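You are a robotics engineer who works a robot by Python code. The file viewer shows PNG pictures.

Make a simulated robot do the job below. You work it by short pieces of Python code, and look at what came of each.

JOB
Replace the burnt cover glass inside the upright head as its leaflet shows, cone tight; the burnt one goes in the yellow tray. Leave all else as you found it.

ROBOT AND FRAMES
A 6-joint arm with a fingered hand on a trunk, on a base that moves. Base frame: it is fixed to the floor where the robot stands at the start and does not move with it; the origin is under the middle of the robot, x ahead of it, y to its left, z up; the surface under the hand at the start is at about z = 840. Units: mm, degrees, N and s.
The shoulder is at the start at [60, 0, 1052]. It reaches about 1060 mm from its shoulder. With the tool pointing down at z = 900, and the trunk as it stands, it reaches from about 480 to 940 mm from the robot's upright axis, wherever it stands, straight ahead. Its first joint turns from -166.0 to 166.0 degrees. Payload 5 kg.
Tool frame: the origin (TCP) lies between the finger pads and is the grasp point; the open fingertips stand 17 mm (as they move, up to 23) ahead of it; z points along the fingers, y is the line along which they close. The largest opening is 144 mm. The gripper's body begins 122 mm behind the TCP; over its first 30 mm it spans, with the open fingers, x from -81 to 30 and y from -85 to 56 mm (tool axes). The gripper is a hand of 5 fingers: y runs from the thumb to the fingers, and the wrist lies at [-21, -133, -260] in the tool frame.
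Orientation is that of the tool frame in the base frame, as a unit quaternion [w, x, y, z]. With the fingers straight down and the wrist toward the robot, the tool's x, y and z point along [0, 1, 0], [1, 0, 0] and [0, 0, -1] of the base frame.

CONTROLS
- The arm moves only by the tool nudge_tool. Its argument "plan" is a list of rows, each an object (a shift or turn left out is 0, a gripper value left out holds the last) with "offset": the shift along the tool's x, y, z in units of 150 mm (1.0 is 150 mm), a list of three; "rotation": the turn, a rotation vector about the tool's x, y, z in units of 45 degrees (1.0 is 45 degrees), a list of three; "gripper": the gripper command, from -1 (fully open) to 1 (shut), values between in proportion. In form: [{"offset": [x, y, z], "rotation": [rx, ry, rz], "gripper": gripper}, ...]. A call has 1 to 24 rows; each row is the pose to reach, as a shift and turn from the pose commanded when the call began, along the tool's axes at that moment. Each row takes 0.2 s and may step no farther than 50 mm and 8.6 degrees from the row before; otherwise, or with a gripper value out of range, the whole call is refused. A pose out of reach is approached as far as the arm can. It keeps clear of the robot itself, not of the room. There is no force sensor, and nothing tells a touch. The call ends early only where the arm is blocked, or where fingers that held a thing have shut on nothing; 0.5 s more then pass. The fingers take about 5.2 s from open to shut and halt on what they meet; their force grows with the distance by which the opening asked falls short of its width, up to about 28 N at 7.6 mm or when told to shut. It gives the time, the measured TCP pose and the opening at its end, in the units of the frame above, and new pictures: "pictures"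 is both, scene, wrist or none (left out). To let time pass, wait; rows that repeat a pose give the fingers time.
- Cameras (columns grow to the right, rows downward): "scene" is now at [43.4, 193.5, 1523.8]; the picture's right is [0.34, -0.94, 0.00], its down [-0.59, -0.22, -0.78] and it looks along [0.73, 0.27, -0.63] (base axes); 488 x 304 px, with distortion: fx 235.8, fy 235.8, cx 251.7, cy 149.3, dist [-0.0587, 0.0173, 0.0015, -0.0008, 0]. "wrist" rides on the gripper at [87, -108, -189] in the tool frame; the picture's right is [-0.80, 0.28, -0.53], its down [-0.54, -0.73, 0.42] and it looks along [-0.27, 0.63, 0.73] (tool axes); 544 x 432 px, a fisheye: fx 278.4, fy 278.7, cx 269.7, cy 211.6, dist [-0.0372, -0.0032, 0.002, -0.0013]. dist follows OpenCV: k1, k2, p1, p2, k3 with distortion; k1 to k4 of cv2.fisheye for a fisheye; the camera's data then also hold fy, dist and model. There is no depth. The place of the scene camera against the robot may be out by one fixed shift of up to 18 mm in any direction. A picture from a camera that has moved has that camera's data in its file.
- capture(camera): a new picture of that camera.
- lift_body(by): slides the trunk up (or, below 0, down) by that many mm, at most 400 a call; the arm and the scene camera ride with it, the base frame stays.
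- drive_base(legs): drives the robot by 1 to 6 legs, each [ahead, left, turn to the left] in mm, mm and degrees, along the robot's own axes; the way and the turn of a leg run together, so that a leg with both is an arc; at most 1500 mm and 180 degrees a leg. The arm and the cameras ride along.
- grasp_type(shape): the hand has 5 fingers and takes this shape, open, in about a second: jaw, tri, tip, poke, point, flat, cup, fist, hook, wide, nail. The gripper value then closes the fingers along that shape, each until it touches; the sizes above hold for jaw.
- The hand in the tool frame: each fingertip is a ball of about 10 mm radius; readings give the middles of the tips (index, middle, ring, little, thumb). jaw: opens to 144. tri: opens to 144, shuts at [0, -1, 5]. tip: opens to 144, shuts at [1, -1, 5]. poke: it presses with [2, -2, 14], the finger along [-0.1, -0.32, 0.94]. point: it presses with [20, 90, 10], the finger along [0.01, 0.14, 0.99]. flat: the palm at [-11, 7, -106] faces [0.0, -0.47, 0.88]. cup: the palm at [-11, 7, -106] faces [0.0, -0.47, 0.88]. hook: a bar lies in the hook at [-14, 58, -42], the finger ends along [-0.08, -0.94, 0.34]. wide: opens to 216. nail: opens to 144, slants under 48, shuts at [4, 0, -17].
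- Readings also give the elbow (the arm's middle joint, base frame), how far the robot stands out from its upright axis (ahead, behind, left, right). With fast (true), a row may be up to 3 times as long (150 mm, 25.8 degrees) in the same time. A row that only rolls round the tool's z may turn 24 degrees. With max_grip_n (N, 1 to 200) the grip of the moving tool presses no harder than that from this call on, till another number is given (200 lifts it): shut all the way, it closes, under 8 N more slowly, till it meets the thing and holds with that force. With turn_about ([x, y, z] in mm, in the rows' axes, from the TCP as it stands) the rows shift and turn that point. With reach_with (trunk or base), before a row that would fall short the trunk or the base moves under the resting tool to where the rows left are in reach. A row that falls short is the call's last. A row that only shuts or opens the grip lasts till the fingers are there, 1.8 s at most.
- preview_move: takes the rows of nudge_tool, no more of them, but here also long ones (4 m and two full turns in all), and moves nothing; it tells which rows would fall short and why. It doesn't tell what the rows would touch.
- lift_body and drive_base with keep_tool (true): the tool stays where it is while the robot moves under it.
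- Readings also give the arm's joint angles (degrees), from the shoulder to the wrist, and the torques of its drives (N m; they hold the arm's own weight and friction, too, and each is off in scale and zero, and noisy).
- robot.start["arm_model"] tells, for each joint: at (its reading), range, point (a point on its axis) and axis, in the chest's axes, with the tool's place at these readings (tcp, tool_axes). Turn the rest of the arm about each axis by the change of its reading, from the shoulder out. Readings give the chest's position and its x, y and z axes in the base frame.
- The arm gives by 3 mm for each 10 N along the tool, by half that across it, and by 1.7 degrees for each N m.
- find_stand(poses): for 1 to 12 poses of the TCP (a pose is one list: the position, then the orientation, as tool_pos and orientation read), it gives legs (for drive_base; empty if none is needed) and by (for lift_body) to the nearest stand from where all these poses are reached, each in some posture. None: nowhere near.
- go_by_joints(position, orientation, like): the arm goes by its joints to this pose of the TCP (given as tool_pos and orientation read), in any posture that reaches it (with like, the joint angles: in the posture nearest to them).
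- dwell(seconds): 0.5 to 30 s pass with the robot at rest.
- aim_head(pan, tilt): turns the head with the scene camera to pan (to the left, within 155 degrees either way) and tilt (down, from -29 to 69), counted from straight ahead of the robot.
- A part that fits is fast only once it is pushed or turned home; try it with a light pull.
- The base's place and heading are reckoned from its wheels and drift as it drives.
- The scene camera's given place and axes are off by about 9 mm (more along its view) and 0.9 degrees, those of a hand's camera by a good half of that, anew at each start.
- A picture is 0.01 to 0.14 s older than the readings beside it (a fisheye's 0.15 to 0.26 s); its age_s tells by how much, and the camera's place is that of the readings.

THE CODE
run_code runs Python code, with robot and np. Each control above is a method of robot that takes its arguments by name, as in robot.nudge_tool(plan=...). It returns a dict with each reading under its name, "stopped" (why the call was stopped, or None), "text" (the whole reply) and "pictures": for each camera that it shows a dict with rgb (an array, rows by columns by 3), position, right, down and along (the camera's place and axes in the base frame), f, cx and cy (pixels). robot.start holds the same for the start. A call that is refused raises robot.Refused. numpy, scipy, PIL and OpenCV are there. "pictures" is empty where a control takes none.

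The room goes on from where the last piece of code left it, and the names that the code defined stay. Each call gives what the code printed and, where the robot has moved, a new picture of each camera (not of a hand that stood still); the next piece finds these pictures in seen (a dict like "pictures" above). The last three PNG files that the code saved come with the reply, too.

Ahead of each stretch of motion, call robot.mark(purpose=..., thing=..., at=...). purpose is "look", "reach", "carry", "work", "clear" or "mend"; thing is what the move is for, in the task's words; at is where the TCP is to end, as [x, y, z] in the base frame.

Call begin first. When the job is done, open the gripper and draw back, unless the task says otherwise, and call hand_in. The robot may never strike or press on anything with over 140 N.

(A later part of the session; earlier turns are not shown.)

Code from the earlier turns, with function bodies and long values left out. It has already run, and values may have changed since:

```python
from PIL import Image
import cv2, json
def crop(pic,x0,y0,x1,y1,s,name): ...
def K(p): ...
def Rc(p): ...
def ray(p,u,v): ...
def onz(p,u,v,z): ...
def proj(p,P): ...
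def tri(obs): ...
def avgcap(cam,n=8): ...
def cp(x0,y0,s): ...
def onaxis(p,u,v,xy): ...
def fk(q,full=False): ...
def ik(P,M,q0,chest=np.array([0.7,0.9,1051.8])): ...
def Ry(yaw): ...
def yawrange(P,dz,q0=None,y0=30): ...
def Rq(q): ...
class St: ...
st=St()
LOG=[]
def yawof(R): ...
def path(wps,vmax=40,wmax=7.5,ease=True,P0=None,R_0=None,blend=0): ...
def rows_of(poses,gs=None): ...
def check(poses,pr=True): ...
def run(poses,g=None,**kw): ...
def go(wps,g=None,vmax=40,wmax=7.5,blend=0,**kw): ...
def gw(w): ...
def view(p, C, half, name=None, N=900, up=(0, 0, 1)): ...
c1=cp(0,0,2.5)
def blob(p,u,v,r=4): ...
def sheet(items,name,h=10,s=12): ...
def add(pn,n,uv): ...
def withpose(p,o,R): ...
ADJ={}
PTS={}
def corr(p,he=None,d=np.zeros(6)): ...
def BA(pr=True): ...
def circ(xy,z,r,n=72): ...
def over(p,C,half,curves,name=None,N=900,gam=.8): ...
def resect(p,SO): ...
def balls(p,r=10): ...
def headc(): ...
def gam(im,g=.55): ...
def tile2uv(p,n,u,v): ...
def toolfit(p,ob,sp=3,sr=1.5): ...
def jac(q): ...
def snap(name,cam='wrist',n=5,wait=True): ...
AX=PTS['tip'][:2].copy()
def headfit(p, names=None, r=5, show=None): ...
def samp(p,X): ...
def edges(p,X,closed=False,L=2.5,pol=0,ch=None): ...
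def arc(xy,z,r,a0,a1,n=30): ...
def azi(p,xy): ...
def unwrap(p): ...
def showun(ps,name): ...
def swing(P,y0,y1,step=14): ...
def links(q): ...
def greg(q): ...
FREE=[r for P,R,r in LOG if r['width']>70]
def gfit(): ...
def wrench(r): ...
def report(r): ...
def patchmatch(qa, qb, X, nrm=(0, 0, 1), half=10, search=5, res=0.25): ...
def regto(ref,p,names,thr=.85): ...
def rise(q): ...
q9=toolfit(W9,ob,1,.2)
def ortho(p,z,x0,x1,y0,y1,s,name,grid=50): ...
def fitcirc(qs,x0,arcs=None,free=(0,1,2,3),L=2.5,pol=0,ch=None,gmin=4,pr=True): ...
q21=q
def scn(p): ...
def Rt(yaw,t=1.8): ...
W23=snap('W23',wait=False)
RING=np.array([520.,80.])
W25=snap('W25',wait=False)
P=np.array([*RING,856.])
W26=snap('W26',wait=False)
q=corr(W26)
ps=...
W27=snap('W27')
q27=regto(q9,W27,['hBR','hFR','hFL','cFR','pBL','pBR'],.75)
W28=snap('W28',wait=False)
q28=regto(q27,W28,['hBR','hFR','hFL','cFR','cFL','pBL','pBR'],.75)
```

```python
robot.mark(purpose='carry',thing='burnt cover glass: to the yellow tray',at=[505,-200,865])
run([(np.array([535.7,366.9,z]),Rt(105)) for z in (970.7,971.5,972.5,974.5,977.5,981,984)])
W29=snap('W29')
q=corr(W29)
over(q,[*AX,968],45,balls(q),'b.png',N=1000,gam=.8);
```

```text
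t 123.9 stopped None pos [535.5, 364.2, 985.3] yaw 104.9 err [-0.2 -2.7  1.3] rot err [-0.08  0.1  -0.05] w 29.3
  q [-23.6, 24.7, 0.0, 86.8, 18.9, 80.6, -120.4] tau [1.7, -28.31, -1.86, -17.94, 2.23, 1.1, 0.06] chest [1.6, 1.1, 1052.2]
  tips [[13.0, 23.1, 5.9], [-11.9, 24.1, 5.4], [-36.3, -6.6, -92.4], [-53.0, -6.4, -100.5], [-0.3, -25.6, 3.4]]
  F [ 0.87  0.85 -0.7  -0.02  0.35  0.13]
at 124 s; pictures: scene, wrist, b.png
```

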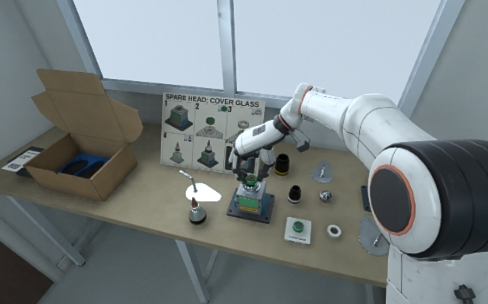

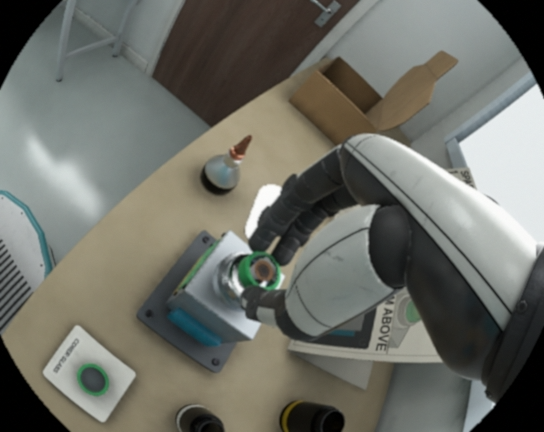

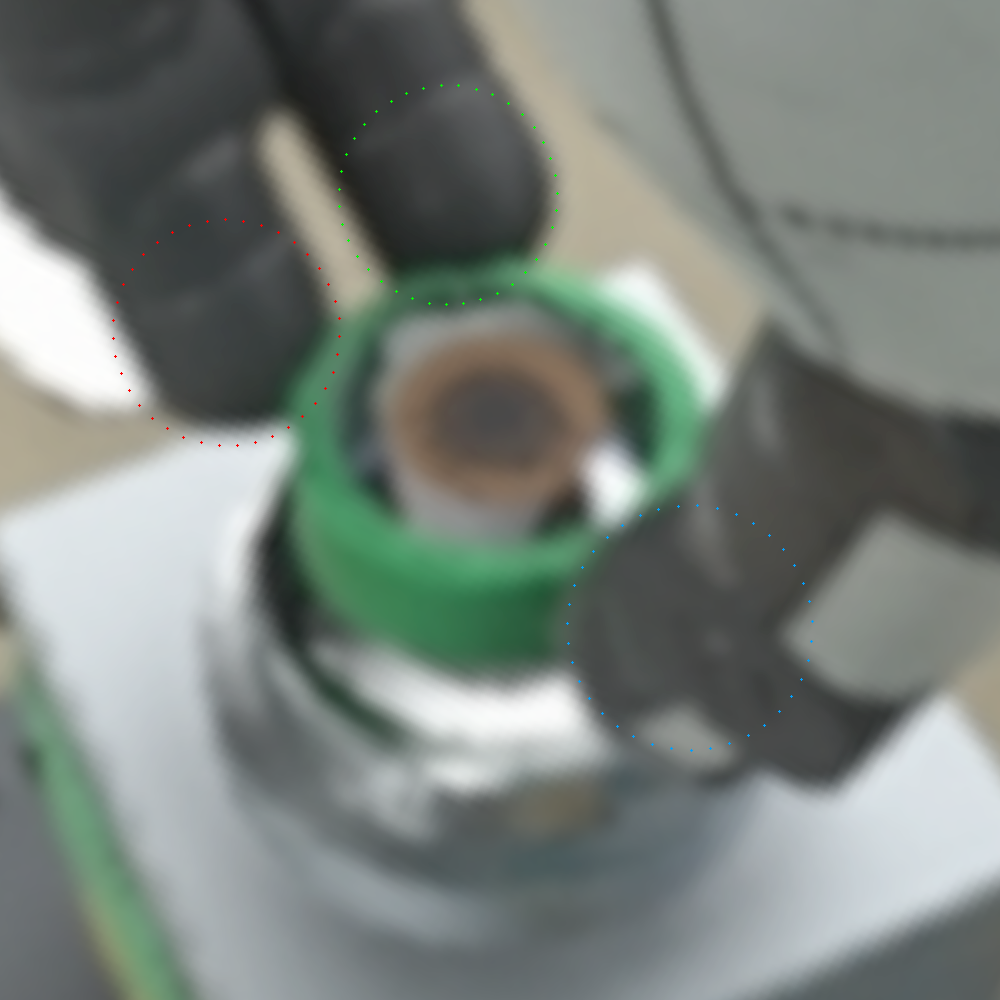

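```python
S29=scn(snap('S29','scene',n=10,wait=False))
ims=[]
for z in (868,):
    ims.append(np.hstack([ortho(p,z,410,590,-290,-110,3.5,None,grid=20) for p in (S29,ADJ['W0'],ADJ['W1'])]))
Image.fromarray(np.vstack(ims)).save('a.png')
q=corr(W29)
g=[np.array([q['aP']+q['aR']@[0,y,z] for y in np.arange(-80,81,10)]) for z in (15,0,-15,-30,-45)]
over(S29,[*AX,1000],90,g,'b.png',N=900)
for p in (W28,W29):
    q=corr(p);x=fitcirc([q],[*q['aP'][:2],q['aP'][2]-5,14],arcs=[[(-170,20)]],free=(0,1,3),L=2.5,ch=lambda im:im[...,1]*2-im[...,0]-im[...,2]);print(q['aR'].T@(x[:3]-q['aP']))
```

```text
circle [534.87 366.4  967.01  14.01] rms px 0.18
[-0.64  1.62  5.05]
circle [534.36 366.03 979.75  13.44] rms px 0.29
[-0.27  1.64  5.05]
at 124 s; pictures: a.png, b.png
```

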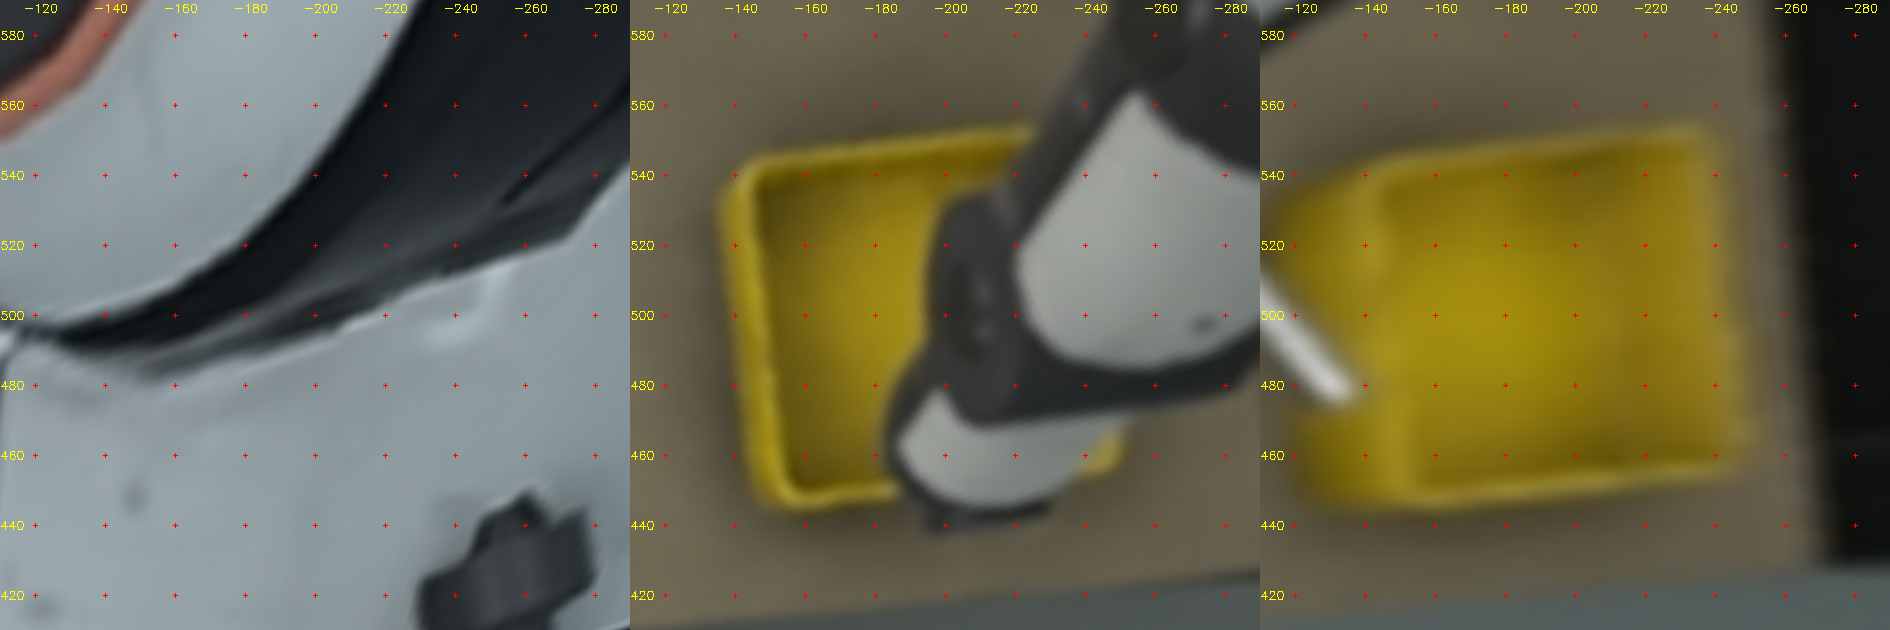

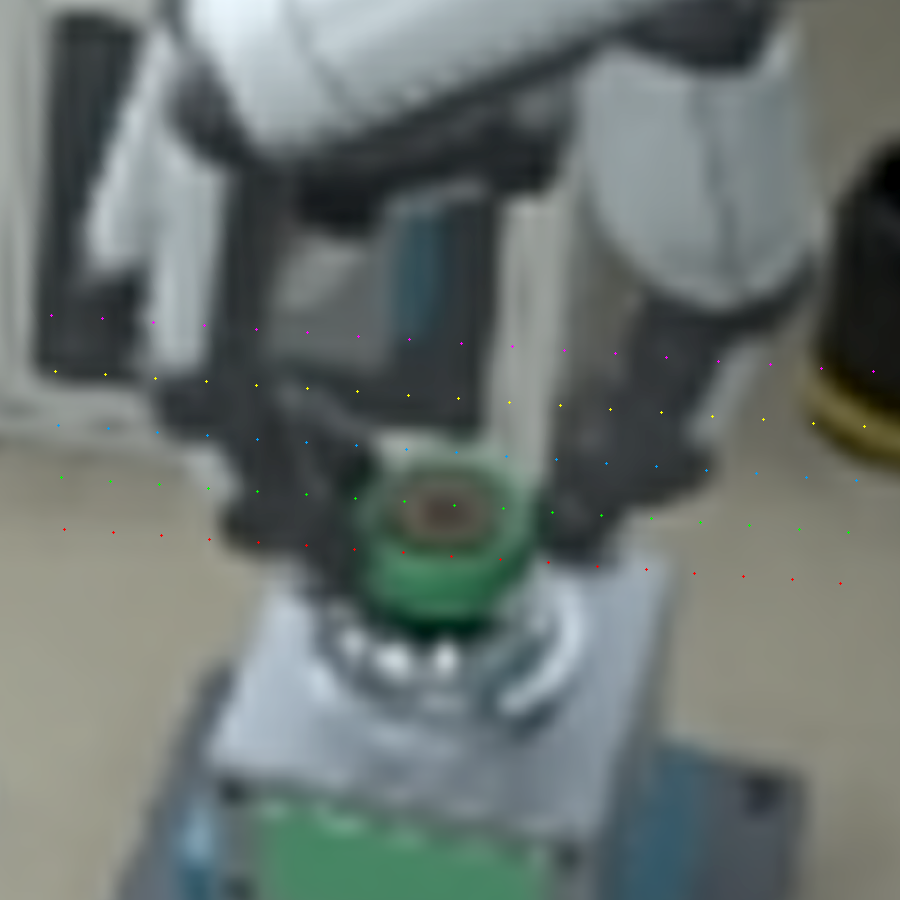

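```python
print('side table',tri([(ADJ['W3'],*c1(838,172)),(ADJ['W1'],*c1(1040,995))]))
print('rod end',tri([(ADJ['W3'],*c1(792,225)),(ADJ['W1'],*c1(910,902))]))
TR=np.array([499.5,-197.])
X,_=tri([(ADJ['W3'],*c1(838,172)),(ADJ['W1'],*c1(1040,995))]);assert X[2]<945
ps=path([([535,355,1003],Rt(104)),([525,100,1003],Rt(80)),([*TR,995],Rt(50.5)),([*TR,892],Rt(50.5))],vmax=38,blend=.9)
assert check(ps);run(ps)
W30=snap('W30');q=corr(W30)
im=ortho(q,868,410,590,-290,-110,5,'a.png',grid=20)
```

```text
side table (array([ 371.1 , -355.14,  897.17]), [array([0.01, 0.53]), array([ 0.52, -0.37])])
rod end (array([466.94, -53.58, 933.92]), [array([-0.  , -0.23]), array([-0.22,  0.14])])
rows 19 max joint step 4.9 end [  41.31   17.51    0.    111.89   25.47   72.2  -138.37]
t 129.4 stopped None pos [497.8, -198.2, 894.4] yaw 50.4 err [-1.7 -1.2  2.4] rot err [-0.07  0.07 -0.12] w 30.1
  q [41.3, 17.0, 0.0, 112.0, 25.2, 72.2, -138.0] tau [1.25, -22.89, -2.12, -15.68, 2.02, 1.49, 0.06] chest [1.4, -0.7, 1051.5]
  tips [[12.8, 22.7, 4.8], [-12.9, 23.2, 4.8], [-36.3, -6.6, -92.4], [-53.0, -6.4, -100.5], [-1.6, -26.2, 3.8]]
  F [ 1.66  1.08 -4.54  0.34 -0.22 -0.12]
at 130 s; pictures: scene, wrist, a.png
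```

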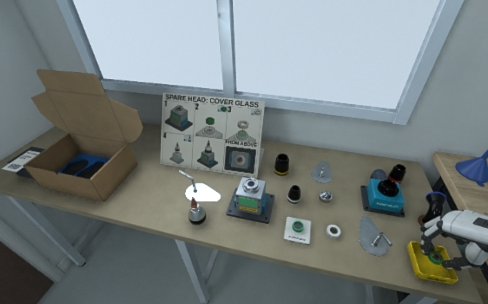

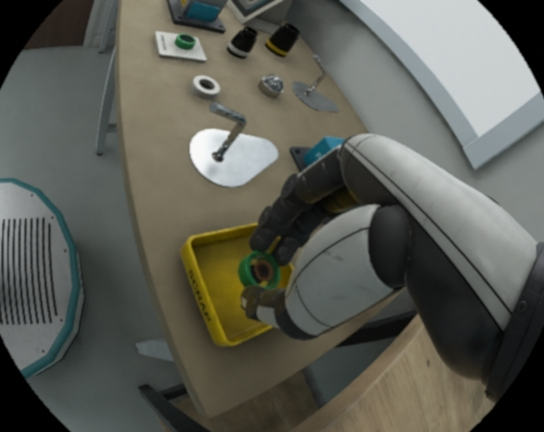

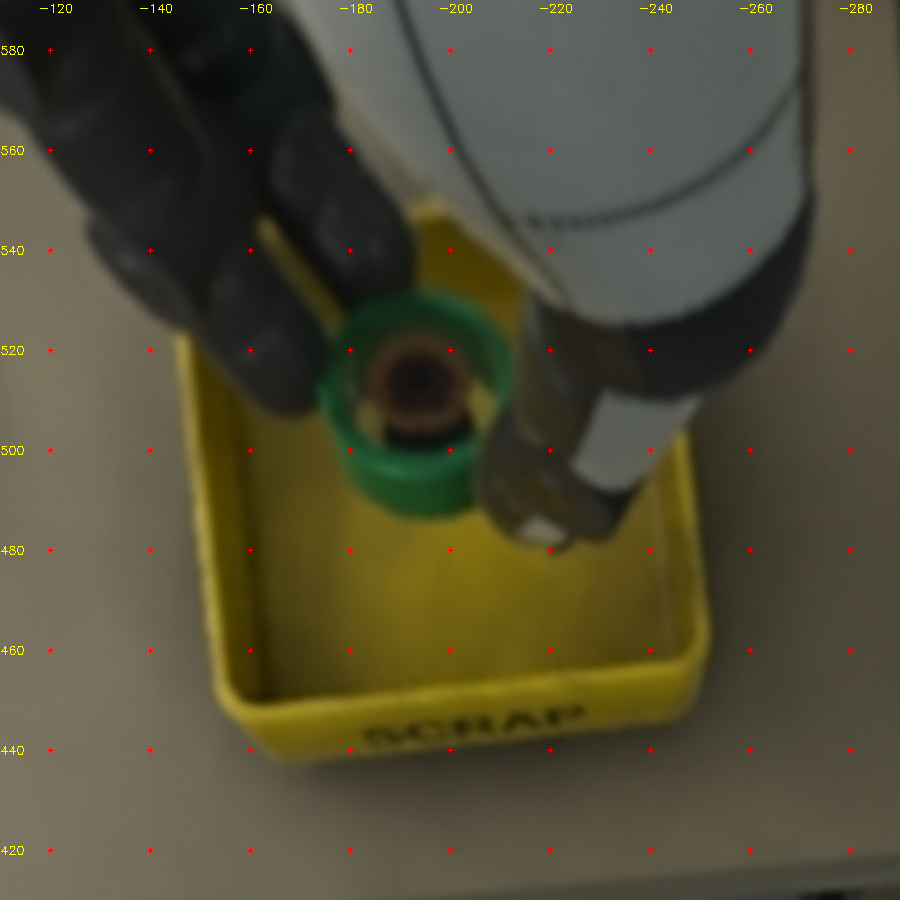

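```python
FREE+=[r for P,R,r in LOG if r['t'] in (105.5,107.5,111.1,119.0,120.7,123.9,129.4,96.3,51.6,56.5,68.7,74.3,85.9,89.6)];gfit()
for P,R,r in LOG:
    if r['t'] in (100.5,100.8,102.5,114.5,115.4,122.0,129.4): print(r['t'],wrench(r))
TR=np.array([500.,-198.5])
run([(np.array([*TR,z]),Rt(50.5)) for z in (887,878,870,864,861)])
```

```text
[0.35 0.28 0.26 0.07 0.06 0.03]
100.5 [ 0.08  1.09  0.54 -0.46 -0.05  0.  ]
100.8 [ 0.66 -0.31 -2.78  0.18  0.03 -0.  ]
102.5 [-0.9  -0.62  0.7  -0.14 -0.26 -0.11]
114.5 [ 0.79  0.56 -4.09  0.05  0.    0.09]
115.4 [-0.76 -0.81 -2.8   0.15 -0.15 -0.02]
122.0 [-0.68 -0.23 -2.21 -0.23 -0.05 -0.02]
129.4 [ 1.39  0.31 -0.51 -0.02  0.27  0.06]
t 131.2 stopped None pos [498.9, -199.9, 863.2] yaw 50.4 err [-1.1 -1.4  2.2] rot err [-0.07  0.07 -0.12] w 28.2
  q [41.4, 20.2, 0.0, 112.7, 27.9, 69.1, -140.2] tau [1.52, -23.99, -2.08, -15.24, 1.91, 1.49, 0.01] chest [1.5, -0.8, 1051.5]
  tips [[11.5, 23.0, 5.5], [-11.9, 23.5, 5.2], [-36.3, -6.6, -92.4], [-53.0, -6.4, -100.5], [0.2, -25.9, 3.8]]
  F [ 0.83  0.03  0.16 -0.08  0.14  0.02]
at 131 s; pictures: scene, wrist
```

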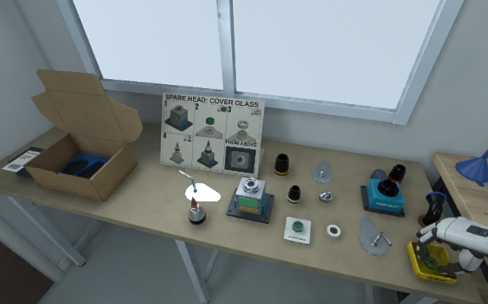

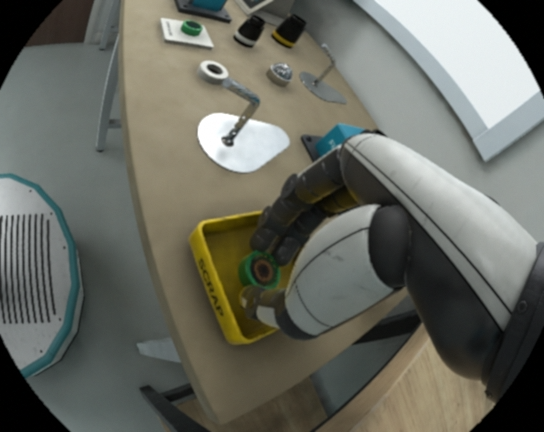

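```python
P=np.array([*TR,859.3])
run([(P,Rt(50.5)),(P,Rt(50.5))],g=[1.,gw(39)])
W31=snap('W31',wait=False)
over(corr(W31),[*TR,855],70,[],'a.png',N=800,gam=.7)
grn=lambda im:im[...,1]*2-im[...,0]-im[...,2]
qs=[corr(W26),q27,ADJ['W7'],q21,corr(W30)]
xg=fitcirc(qs,[497,194,858,14],L=2,ch=grn)
Image.fromarray(np.hstack([over(x,[497,194,852],30,[circ(xg,xg[2],xg[3],36),circ(xg,xg[2],18,36),circ(xg,xg[2]-14,18,36)],N=400,gam=.9,up=(0.3,0,1)) for x in qs])).save('b.png')
```

```text
t 132.9 stopped None pos [499.2, -200.5, 862.0] yaw 50.4 err [-0.8 -2.   2.7] rot err [-0.11 -0.04 -0.13] w 42.4
  q [41.4, 20.2, 0.0, 112.7, 28.0, 68.9, -140.3] tau [1.45, -22.78, -2.04, -14.27, 1.79, 1.4, -0.04] chest [1.3, -0.7, 1051.5]
  tips [[12.0, 28.5, 6.3], [-11.9, 29.8, 5.0], [-35.1, -6.0, -93.6], [-53.0, -6.4, -100.5], [1.0, -33.4, 4.2]]
  F [ 0.53  0.42 -2.42  0.04 -0.06  0.02]
circle [495.03 192.94 860.77  13.53] rms px 0.49
Traceback (most recent call last):
  File "code54", line 9, in <module>
    Image.fromarray(np.hstack([over(x,[497,194,852],30,[circ(xg,xg[2],xg[3],36),circ(xg,xg[2],18,36),circ(xg,xg[2]-14,18,36)],N=400,gam=.9,up=(0.3,0,1)) for x in qs])).save('b.png')
                               ~~~~^^^^^^^^^^^^^^^^^^^^^^^^^^^^^^^^^^^^^^^^^^^^^^^^^^^^^^^^^^^^^^^^^^^^^^^^^^^^^^^^^^^^^^^^^^^^^^^^^^^^^^^^^^^^^^^^^^^^^
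TypeError: over() got an unexpected keyword argument 'up'. Did you mean 'p'?
at 133 s; pictures: scene, wrist, a.png
```

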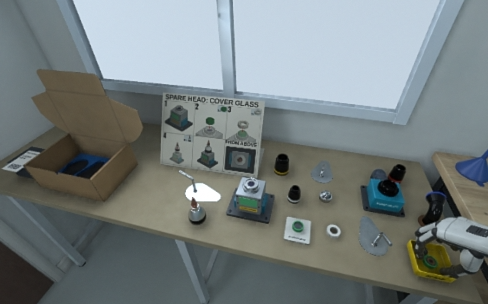

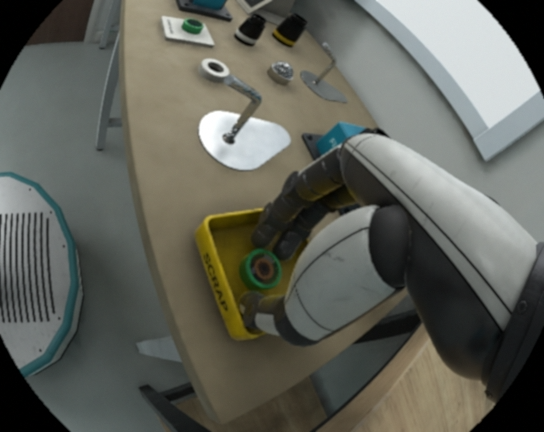

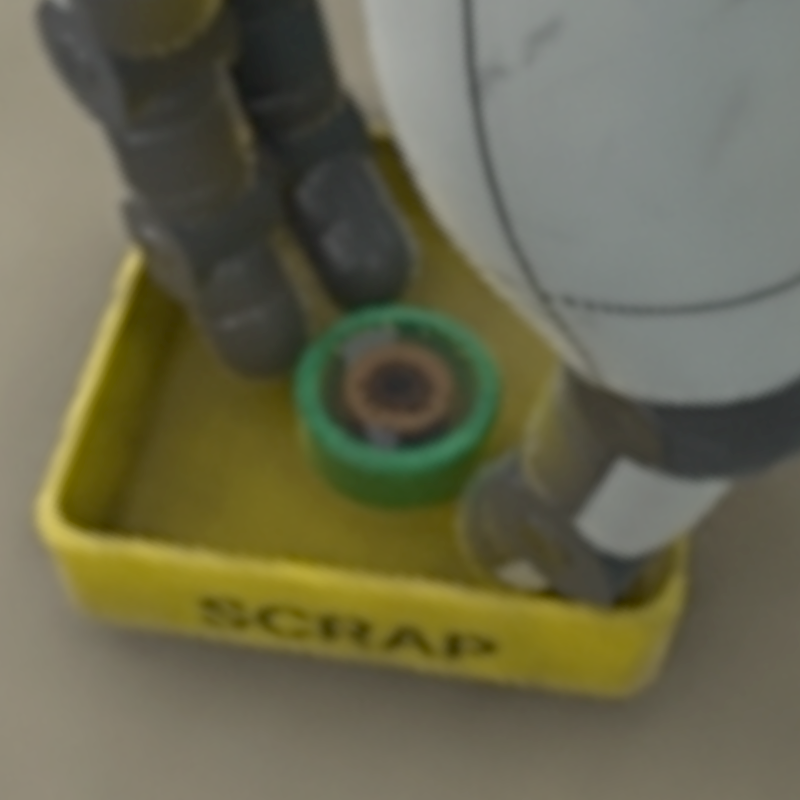

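```python
NG=np.array([495.8,194.3])
robot.mark(purpose='reach',thing='new cover glass',at=[*NG,864])
ps=[(np.array([*TR,z]),Rt(50.5)) for z in (863,873,890)]
ps+=path([([*TR,995],Rt(50.5)),([497,60,990],Rt(78)),([*NG,965],Rt(90)),([*NG,890],Rt(90))],vmax=38,blend=.9,P0=ps[-1][0])
assert check(ps);run(ps,g=[None]*4+[gw(50)]*(len(ps)-4))
W32=snap('W32');q32=corr(W32)
xg=fitcirc(qs[:4]+[q32],[495,193,860,13.8],L=2,ch=grn)
x1=fitcirc([q32],xg,L=2.5,ch=grn,free=(0,1,3))
Image.fromarray(np.hstack([over(x,[495,193,852],35,[circ(xg,xg[2],xg[3],36),circ(xg,xg[2],18,36),circ(xg,xg[2]-15,18,36)],N=640,gam=.9) for x in (qs[0],q32,corr(W30))])).save('b.png')
print(q32['aP'])
```

```text
rows 20 max joint step 4.8 end [  -6.74   14.1     0.    116.89   31.34   65.05 -132.19]
t 138.1 stopped None pos [496.1, 191.7, 891.4] yaw 90.0 err [ 0.3 -2.6  1.4] rot err [-0.31  0.11  0.  ] w 46.1
  q [-6.4, 13.8, 0.0, 116.7, 30.6, 65.5, -131.9] tau [2.05, -21.98, -1.91, -15.66, 1.84, 1.43, -0.01] chest [1.5, 1.5, 1051.0]
  tips [[13.1, 35.3, 5.9], [-12.2, 34.8, 6.0], [-35.4, -10.9, -77.9], [-50.8, -10.9, -88.1], [0.1, -36.3, 5.7]]
  F [ 0.02 -0.79  0.25  0.15  0.11  0.1 ]
circle [495.13 192.76 860.5   13.61] rms px 0.49
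circle [495.63 192.29 860.5   13.87] rms px 0.24
[496.97 191.63 890.36]
at 139 s; pictures: scene, wrist, b.png
```

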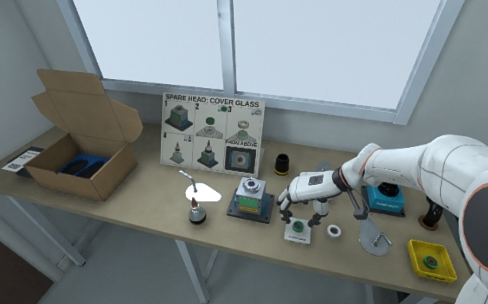

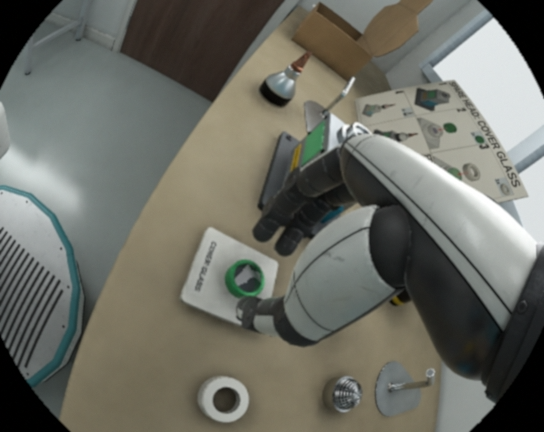

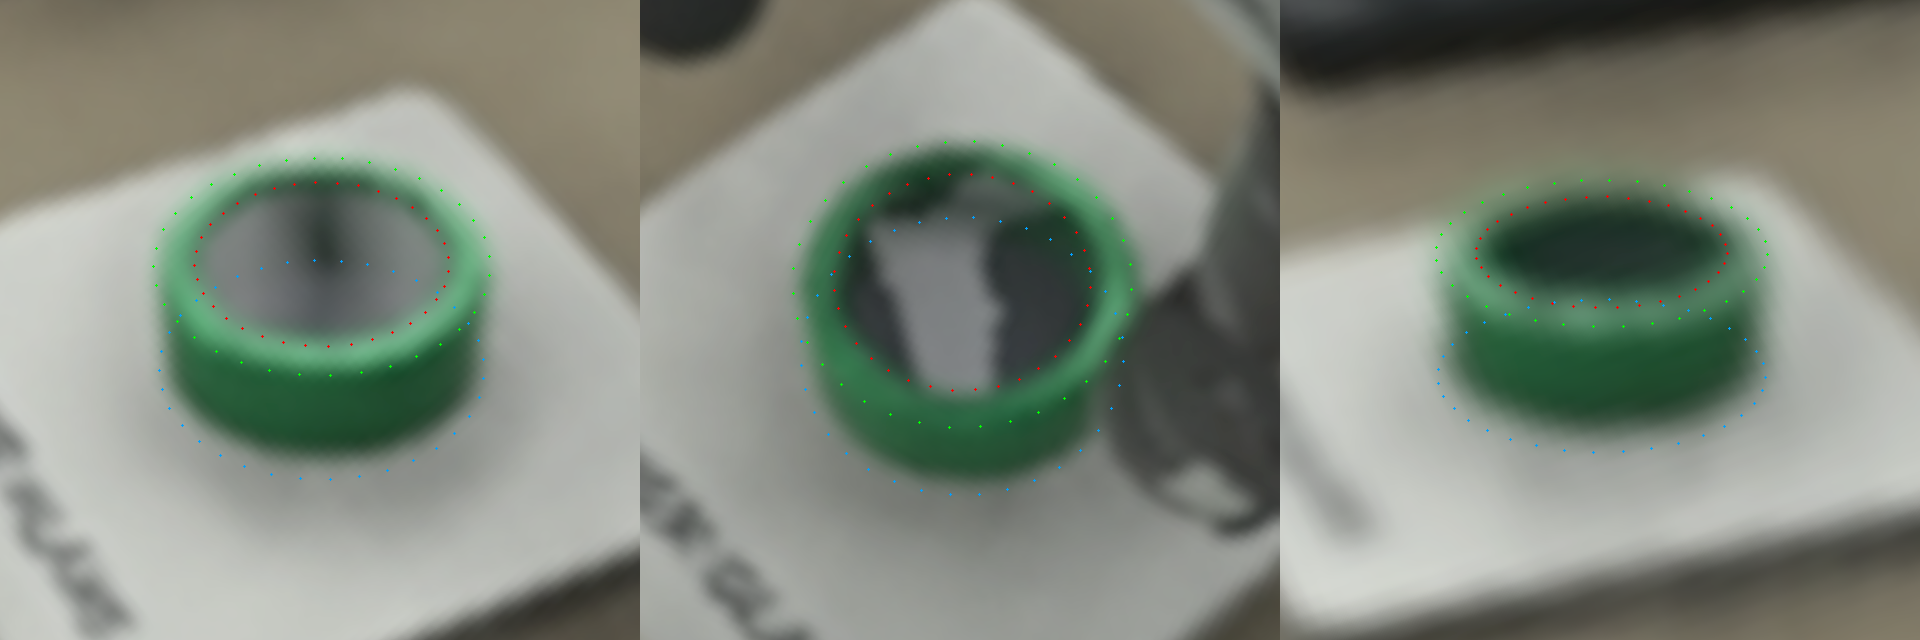

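```python
go([([494.6,194.0,864.5],Rt(90))],vmax=9,g=gw(42))
run([(st.P,st.R)],g=1.,max_grip_n=10)
W33=snap('W33');report(st.last)
def inhand(p,C=(0,0,8),half=35,N=640,g=.8,curves=()):
    q=corr(p);C=q['aP']+q['aR']@np.array(C,float);im,to,fr=view(q,C,half,None,N,up=-q['aR'][:,2]);im=gam(im,g)
    for k in range(0,N,N//10): 
        for j in range(0,N,N//10): cv2.circle(im,(k,j),1,(255,0,0),-1)
    return im
Image.fromarray(np.hstack([inhand(p) for p in (W28,W29,W33)])).save('b.png')
```

```text
rows 4 max joint step 1.0 end [  -6.44   16.4     0.    118.03   33.91   62.56 -134.81]
t 139.7 stopped None pos [494.4, 191.8, 865.8] yaw 90.0 err [-0.2 -2.2  1.3] rot err [-0.31  0.23  0.  ] w 40.8
  q [-6.5, 16.1, 0.0, 117.9, 33.2, 62.8, -134.0] tau [1.41, -21.7, -2.06, -14.31, 1.54, 1.08, -0.04] chest [1.4, 1.4, 1051.2]
  tips [[11.0, 31.2, 5.8], [-13.1, 31.9, 4.8], [-35.4, -10.9, -77.9], [-51.9, -12.4, -88.3], [0.4, -32.1, 4.7]]
  F [-0.71  0.64 -1.87 -0.29 -0.23 -0.09]
t 141.2 stopped None pos [494.4, 191.9, 865.7] yaw 89.9 err [-0.2 -2.1  1.2] rot err [-0.31  0.   -0.11] w 24.5
  q [-6.5, 16.1, 0.0, 117.9, 33.3, 62.7, -134.1] tau [1.8, -21.4, -2.09, -14.16, 1.67, 1.31, -0.07] chest [1.5, 1.4, 1051.0]
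  tips [[13.1, 21.0, 6.0], [-13.0, 22.7, 5.7], [-35.4, -10.6, -85.7], [-50.7, -10.8, -93.8], [0.6, -25.3, 3.9]]
  F [-0.61 -0.25 -2.22  0.24 -0.11 -0.  ]
t 141.7 stopped None pos [494.4, 191.9, 865.7] yaw 89.9 err [-0.2 -2.1  1.2] rot err [-0.31  0.   -0.11] w 24.2
  q [-6.5, 16.1, 0.0, 117.9, 33.3, 62.7, -134.2] tau [1.46, -21.84, -2.14, -14.4, 1.41, 1.26, 0.05] chest [1.5, 1.4, 1051.1]
  tips [[13.1, 21.0, 6.0], [-13.0, 22.7, 5.7], [-35.0, -9.1, -90.4], [-51.6, -8.5, -98.8], [-0.9, -26.6, 5.1]]
  F [-0.79  0.24 -0.81 -0.42  0.01  0.  ]
at 142 s; pictures: scene, wrist, b.png
```

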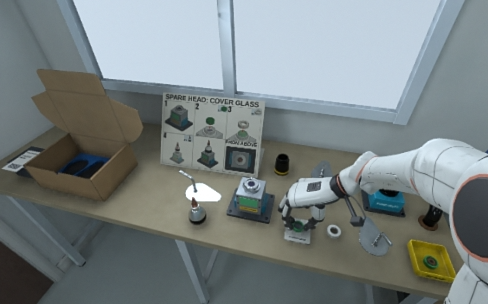

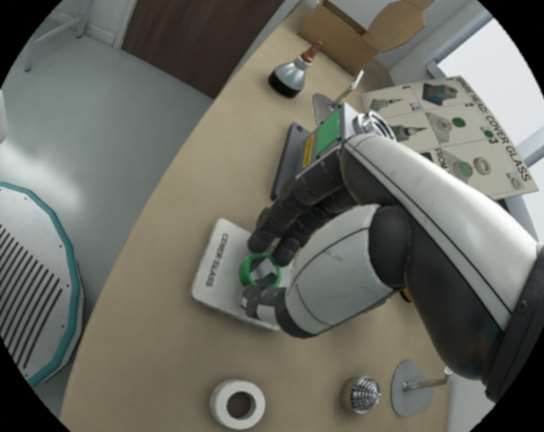

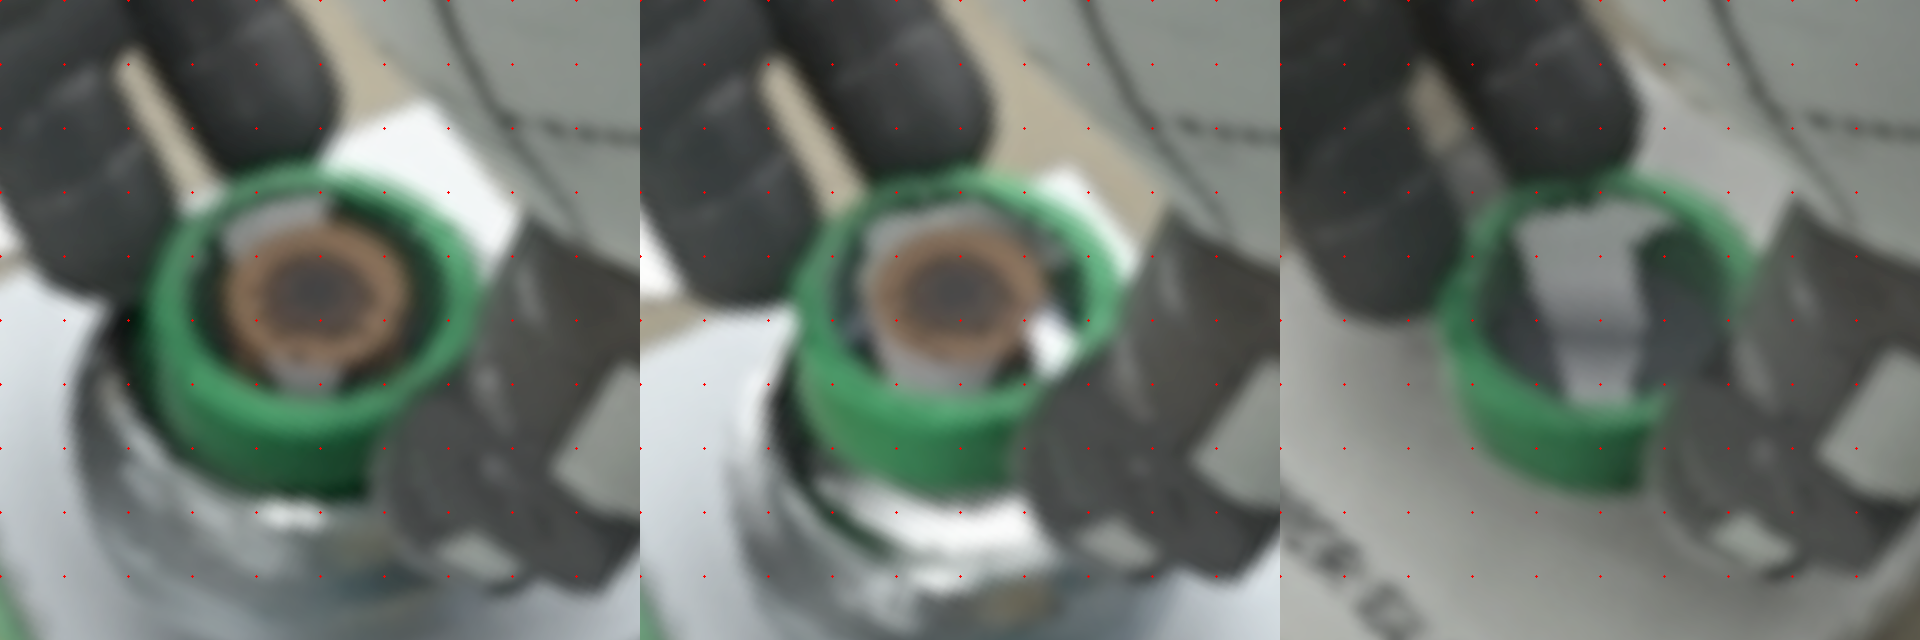

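```python
robot.mark(purpose='carry',thing='new cover glass: into the head',at=[535,365,972])
P=st.P.copy()
ps=[(P+[0,0,z],Rt(90)) for z in (3,10,24)]
ps+=path([([497,200,1005],Rt(92)),([535.7,366.9,1008],Rt(105)),([535.7,366.9,990],Rt(105))],vmax=30,blend=.5,P0=ps[-1][0])
ps+=[(np.array([535.7,366.9,z]),Rt(105)) for z in (984,981)]
assert check(ps);run(ps)
W34=snap('W34')
NH=['hBR','hFR','hFL','cFR','cFL','cBR','pBL','pBR']
q29=regto(q28,W29,NH);q34=regto(q29,W34,NH)
Image.fromarray(np.hstack([inhand(p) for p in (W29,W33,W34)])).save('a.png')
Image.fromarray(np.hstack([over(x,[*AX,965],40,[circ(AX,958,23.2),circ(AX,x['aP'][2]-4,18),circ(AX,x['aP'][2]-18,18)],N=900,gam=.9) for x in (q29,q34)])).save('b.png')
```

```text
rows 17 max joint step 4.7 end [ -23.82   25.28    0.     86.78   19.31   79.92 -120.47]
t 145.4 stopped None pos [535.7, 365.7, 981.3] yaw 104.9 err [ 0.  -1.2  0.3] rot err [-0.18 -0.03 -0.05] w 23.2
  q [-23.8, 25.0, 0.0, 86.8, 19.0, 80.0, -120.2] tau [2.22, -29.2, -2.08, -17.75, 2.36, 0.93, -0.03] chest [1.8, 2.0, 1051.0]
  tips [[13.1, 21.0, 6.0], [-13.0, 22.7, 5.7], [-35.7, -6.1, -93.3], [-52.6, -7.0, -100.4], [0.8, -25.7, 5.0]]
  F [-0.81 -1.1  -0.01  0.36 -0.27 -0.19]
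['hBR', 'hFR', 'hFL', 'cFR', 'cFL', 'cBR', 'pBL', 'pBR']
d [ 0.39  0.92 -2.57  0.74 -0.27 -0.56] sd [0.38 0.48 0.64 0.2  0.23 0.12] true [534.97 365.16 982.18] rms 0.5111913613609155
['hBR', 'hFR', 'hFL', 'cFR', 'cFL', 'cBR', 'pBL', 'pBR']
d [-0.29  0.41 -2.14  0.69 -0.31 -0.39] sd [0.36 0.46 0.63 0.2  0.22 0.12] true [535.76 366.4  978.75] rms 0.10618460255694911
at 146 s; pictures: scene, wrist, a.png, b.png
```

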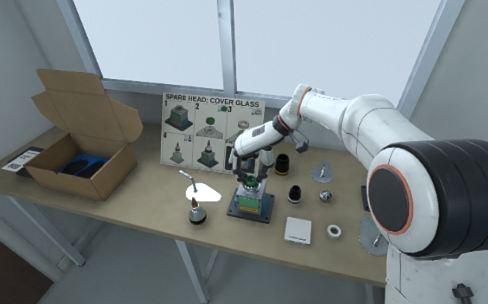

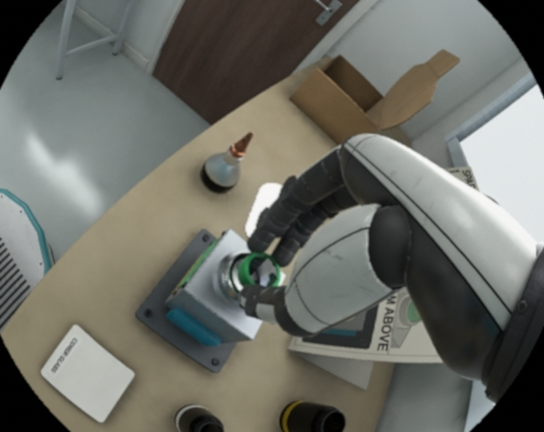

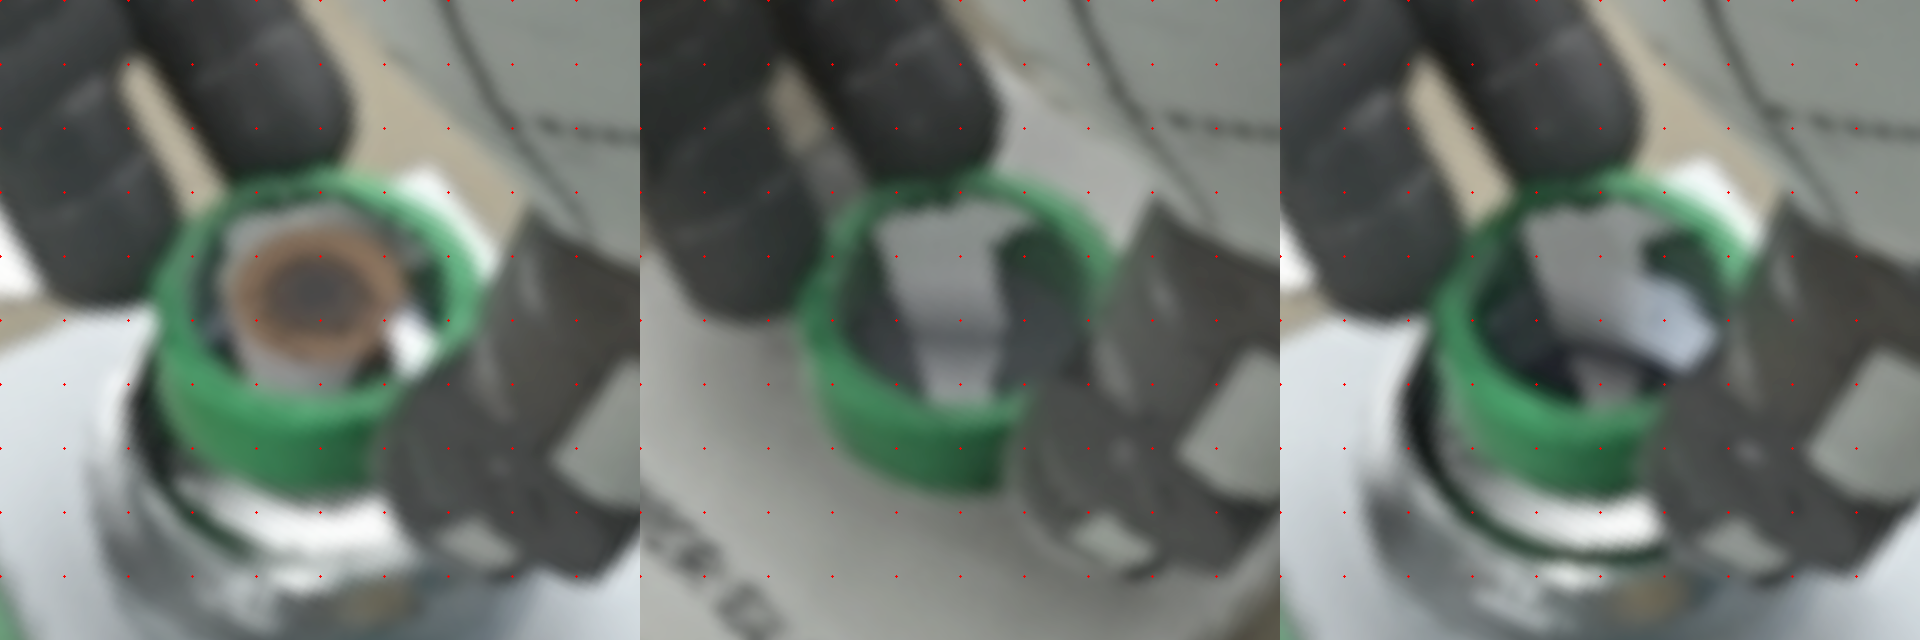

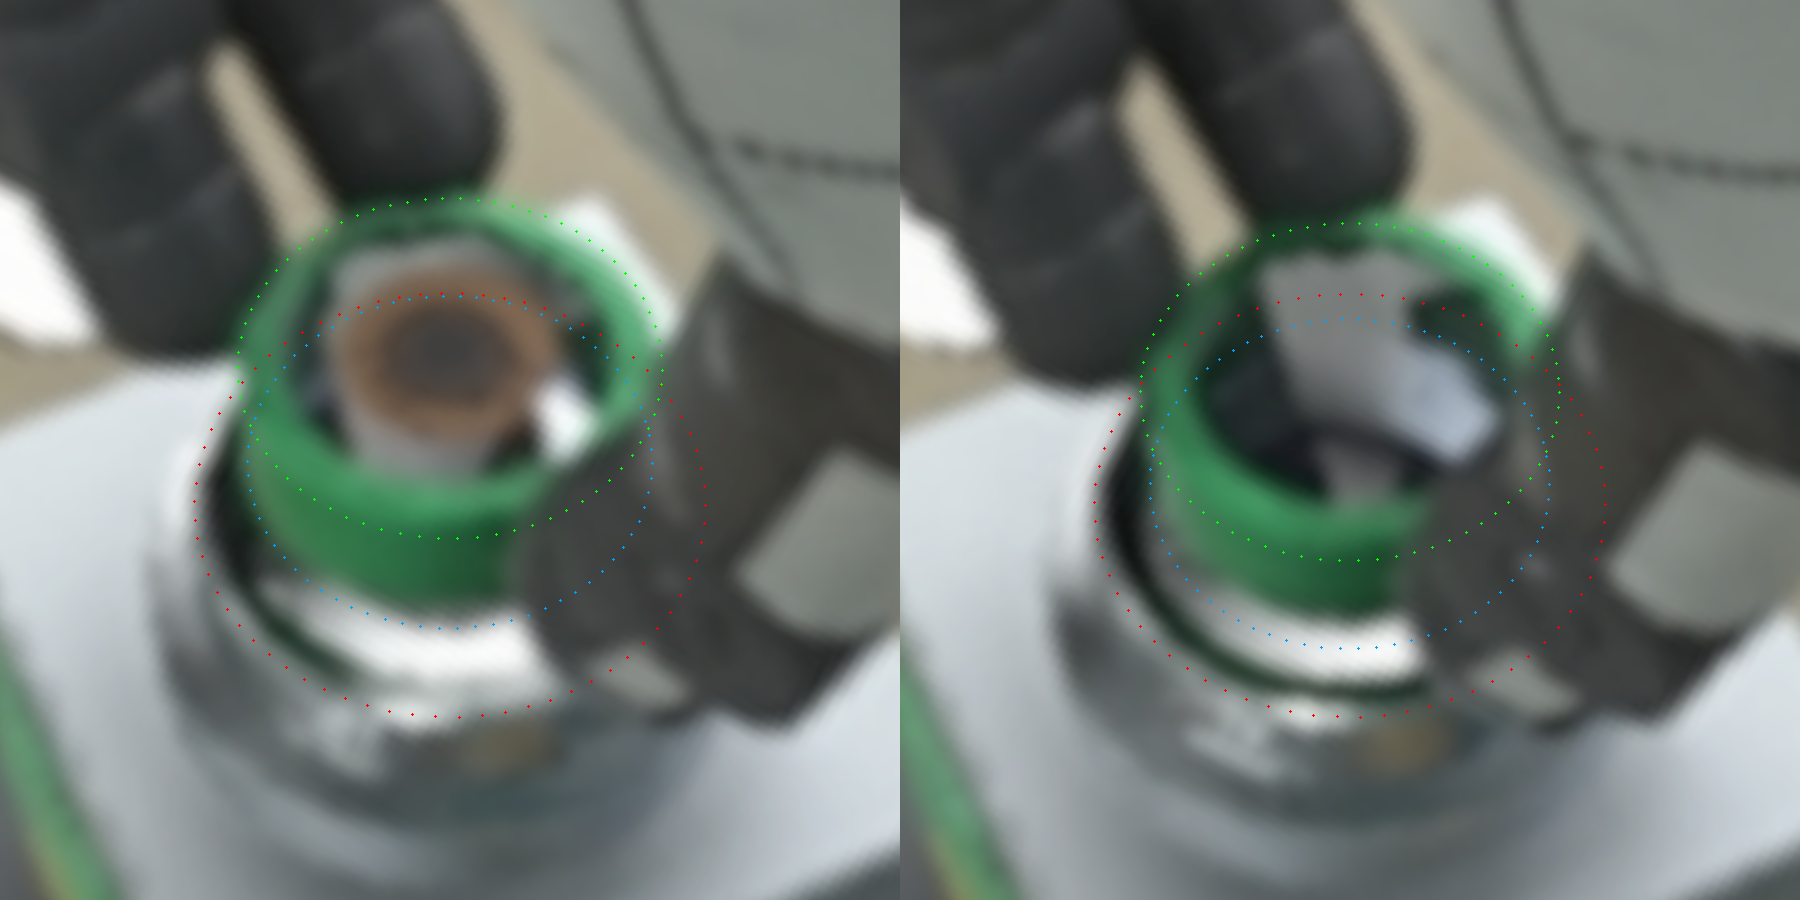

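```python
XY=[535.2,365.6]
run([(np.array([*XY,z]),Rt(105)) for z in (980,978,976,974,972.5)])
W35=snap('W35');report(st.last)
q35=regto(q28,W35,NH[:5]+['pBL'])
Image.fromarray(np.hstack([over(x,[*AX,962],40,[circ(AX,958,23.2),circ(AX,966.7,18)],N=900,gam=.9) for x in (q28,q35)])).save('b.png')
```

```text
t 147.1 stopped None pos [534.3, 365.3, 975.7] yaw 105.1 err [-0.9 -0.3  3.2] rot err [-0.15 -0.26  0.06] w 23.1
  q [-23.7, 25.0, 0.0, 87.7, 19.7, 79.1, -120.9] tau [2.54, -26.4, -2.07, -15.33, 1.32, 0.71, 0.01] chest [1.6, 2.0, 1051.1]
  tips [[13.1, 21.0, 6.0], [-13.0, 22.7, 5.7], [-35.7, -6.1, -93.3], [-52.6, -7.0, -100.4], [0.8, -25.7, 5.0]]
  F [-1.82 -2.5  -4.46  0.17 -0.31 -0.23]
t 147.6 stopped None pos [534.2, 365.2, 975.7] yaw 105.1 err [-1.  -0.4  3.2] rot err [-0.02 -0.36  0.06] w 23.1
  q [-23.6, 25.0, 0.0, 87.8, 19.9, 79.0, -121.0] tau [2.32, -26.73, -2.11, -15.82, 1.43, 0.68, -0.03] chest [1.6, 2.0, 1051.1]
  tips [[13.1, 21.0, 6.0], [-13.0, 22.7, 5.7], [-35.7, -6.1, -93.3], [-52.6, -7.0, -100.4], [0.8, -25.7, 5.0]]
  F [-1.33 -1.83 -3.81  0.07 -0.28 -0.16]
['hBR', 'hFR', 'hFL', 'cFR', 'cFL', 'pBL']
d [ 0.91 -1.09 -1.61  0.44 -0.18 -0.26] sd [0.36 0.54 0.74 0.24 0.23 0.16] true [534.98 364.78 973.44] rms 0.03810574664170303
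at 148 s; pictures: scene, wrist, b.png
```

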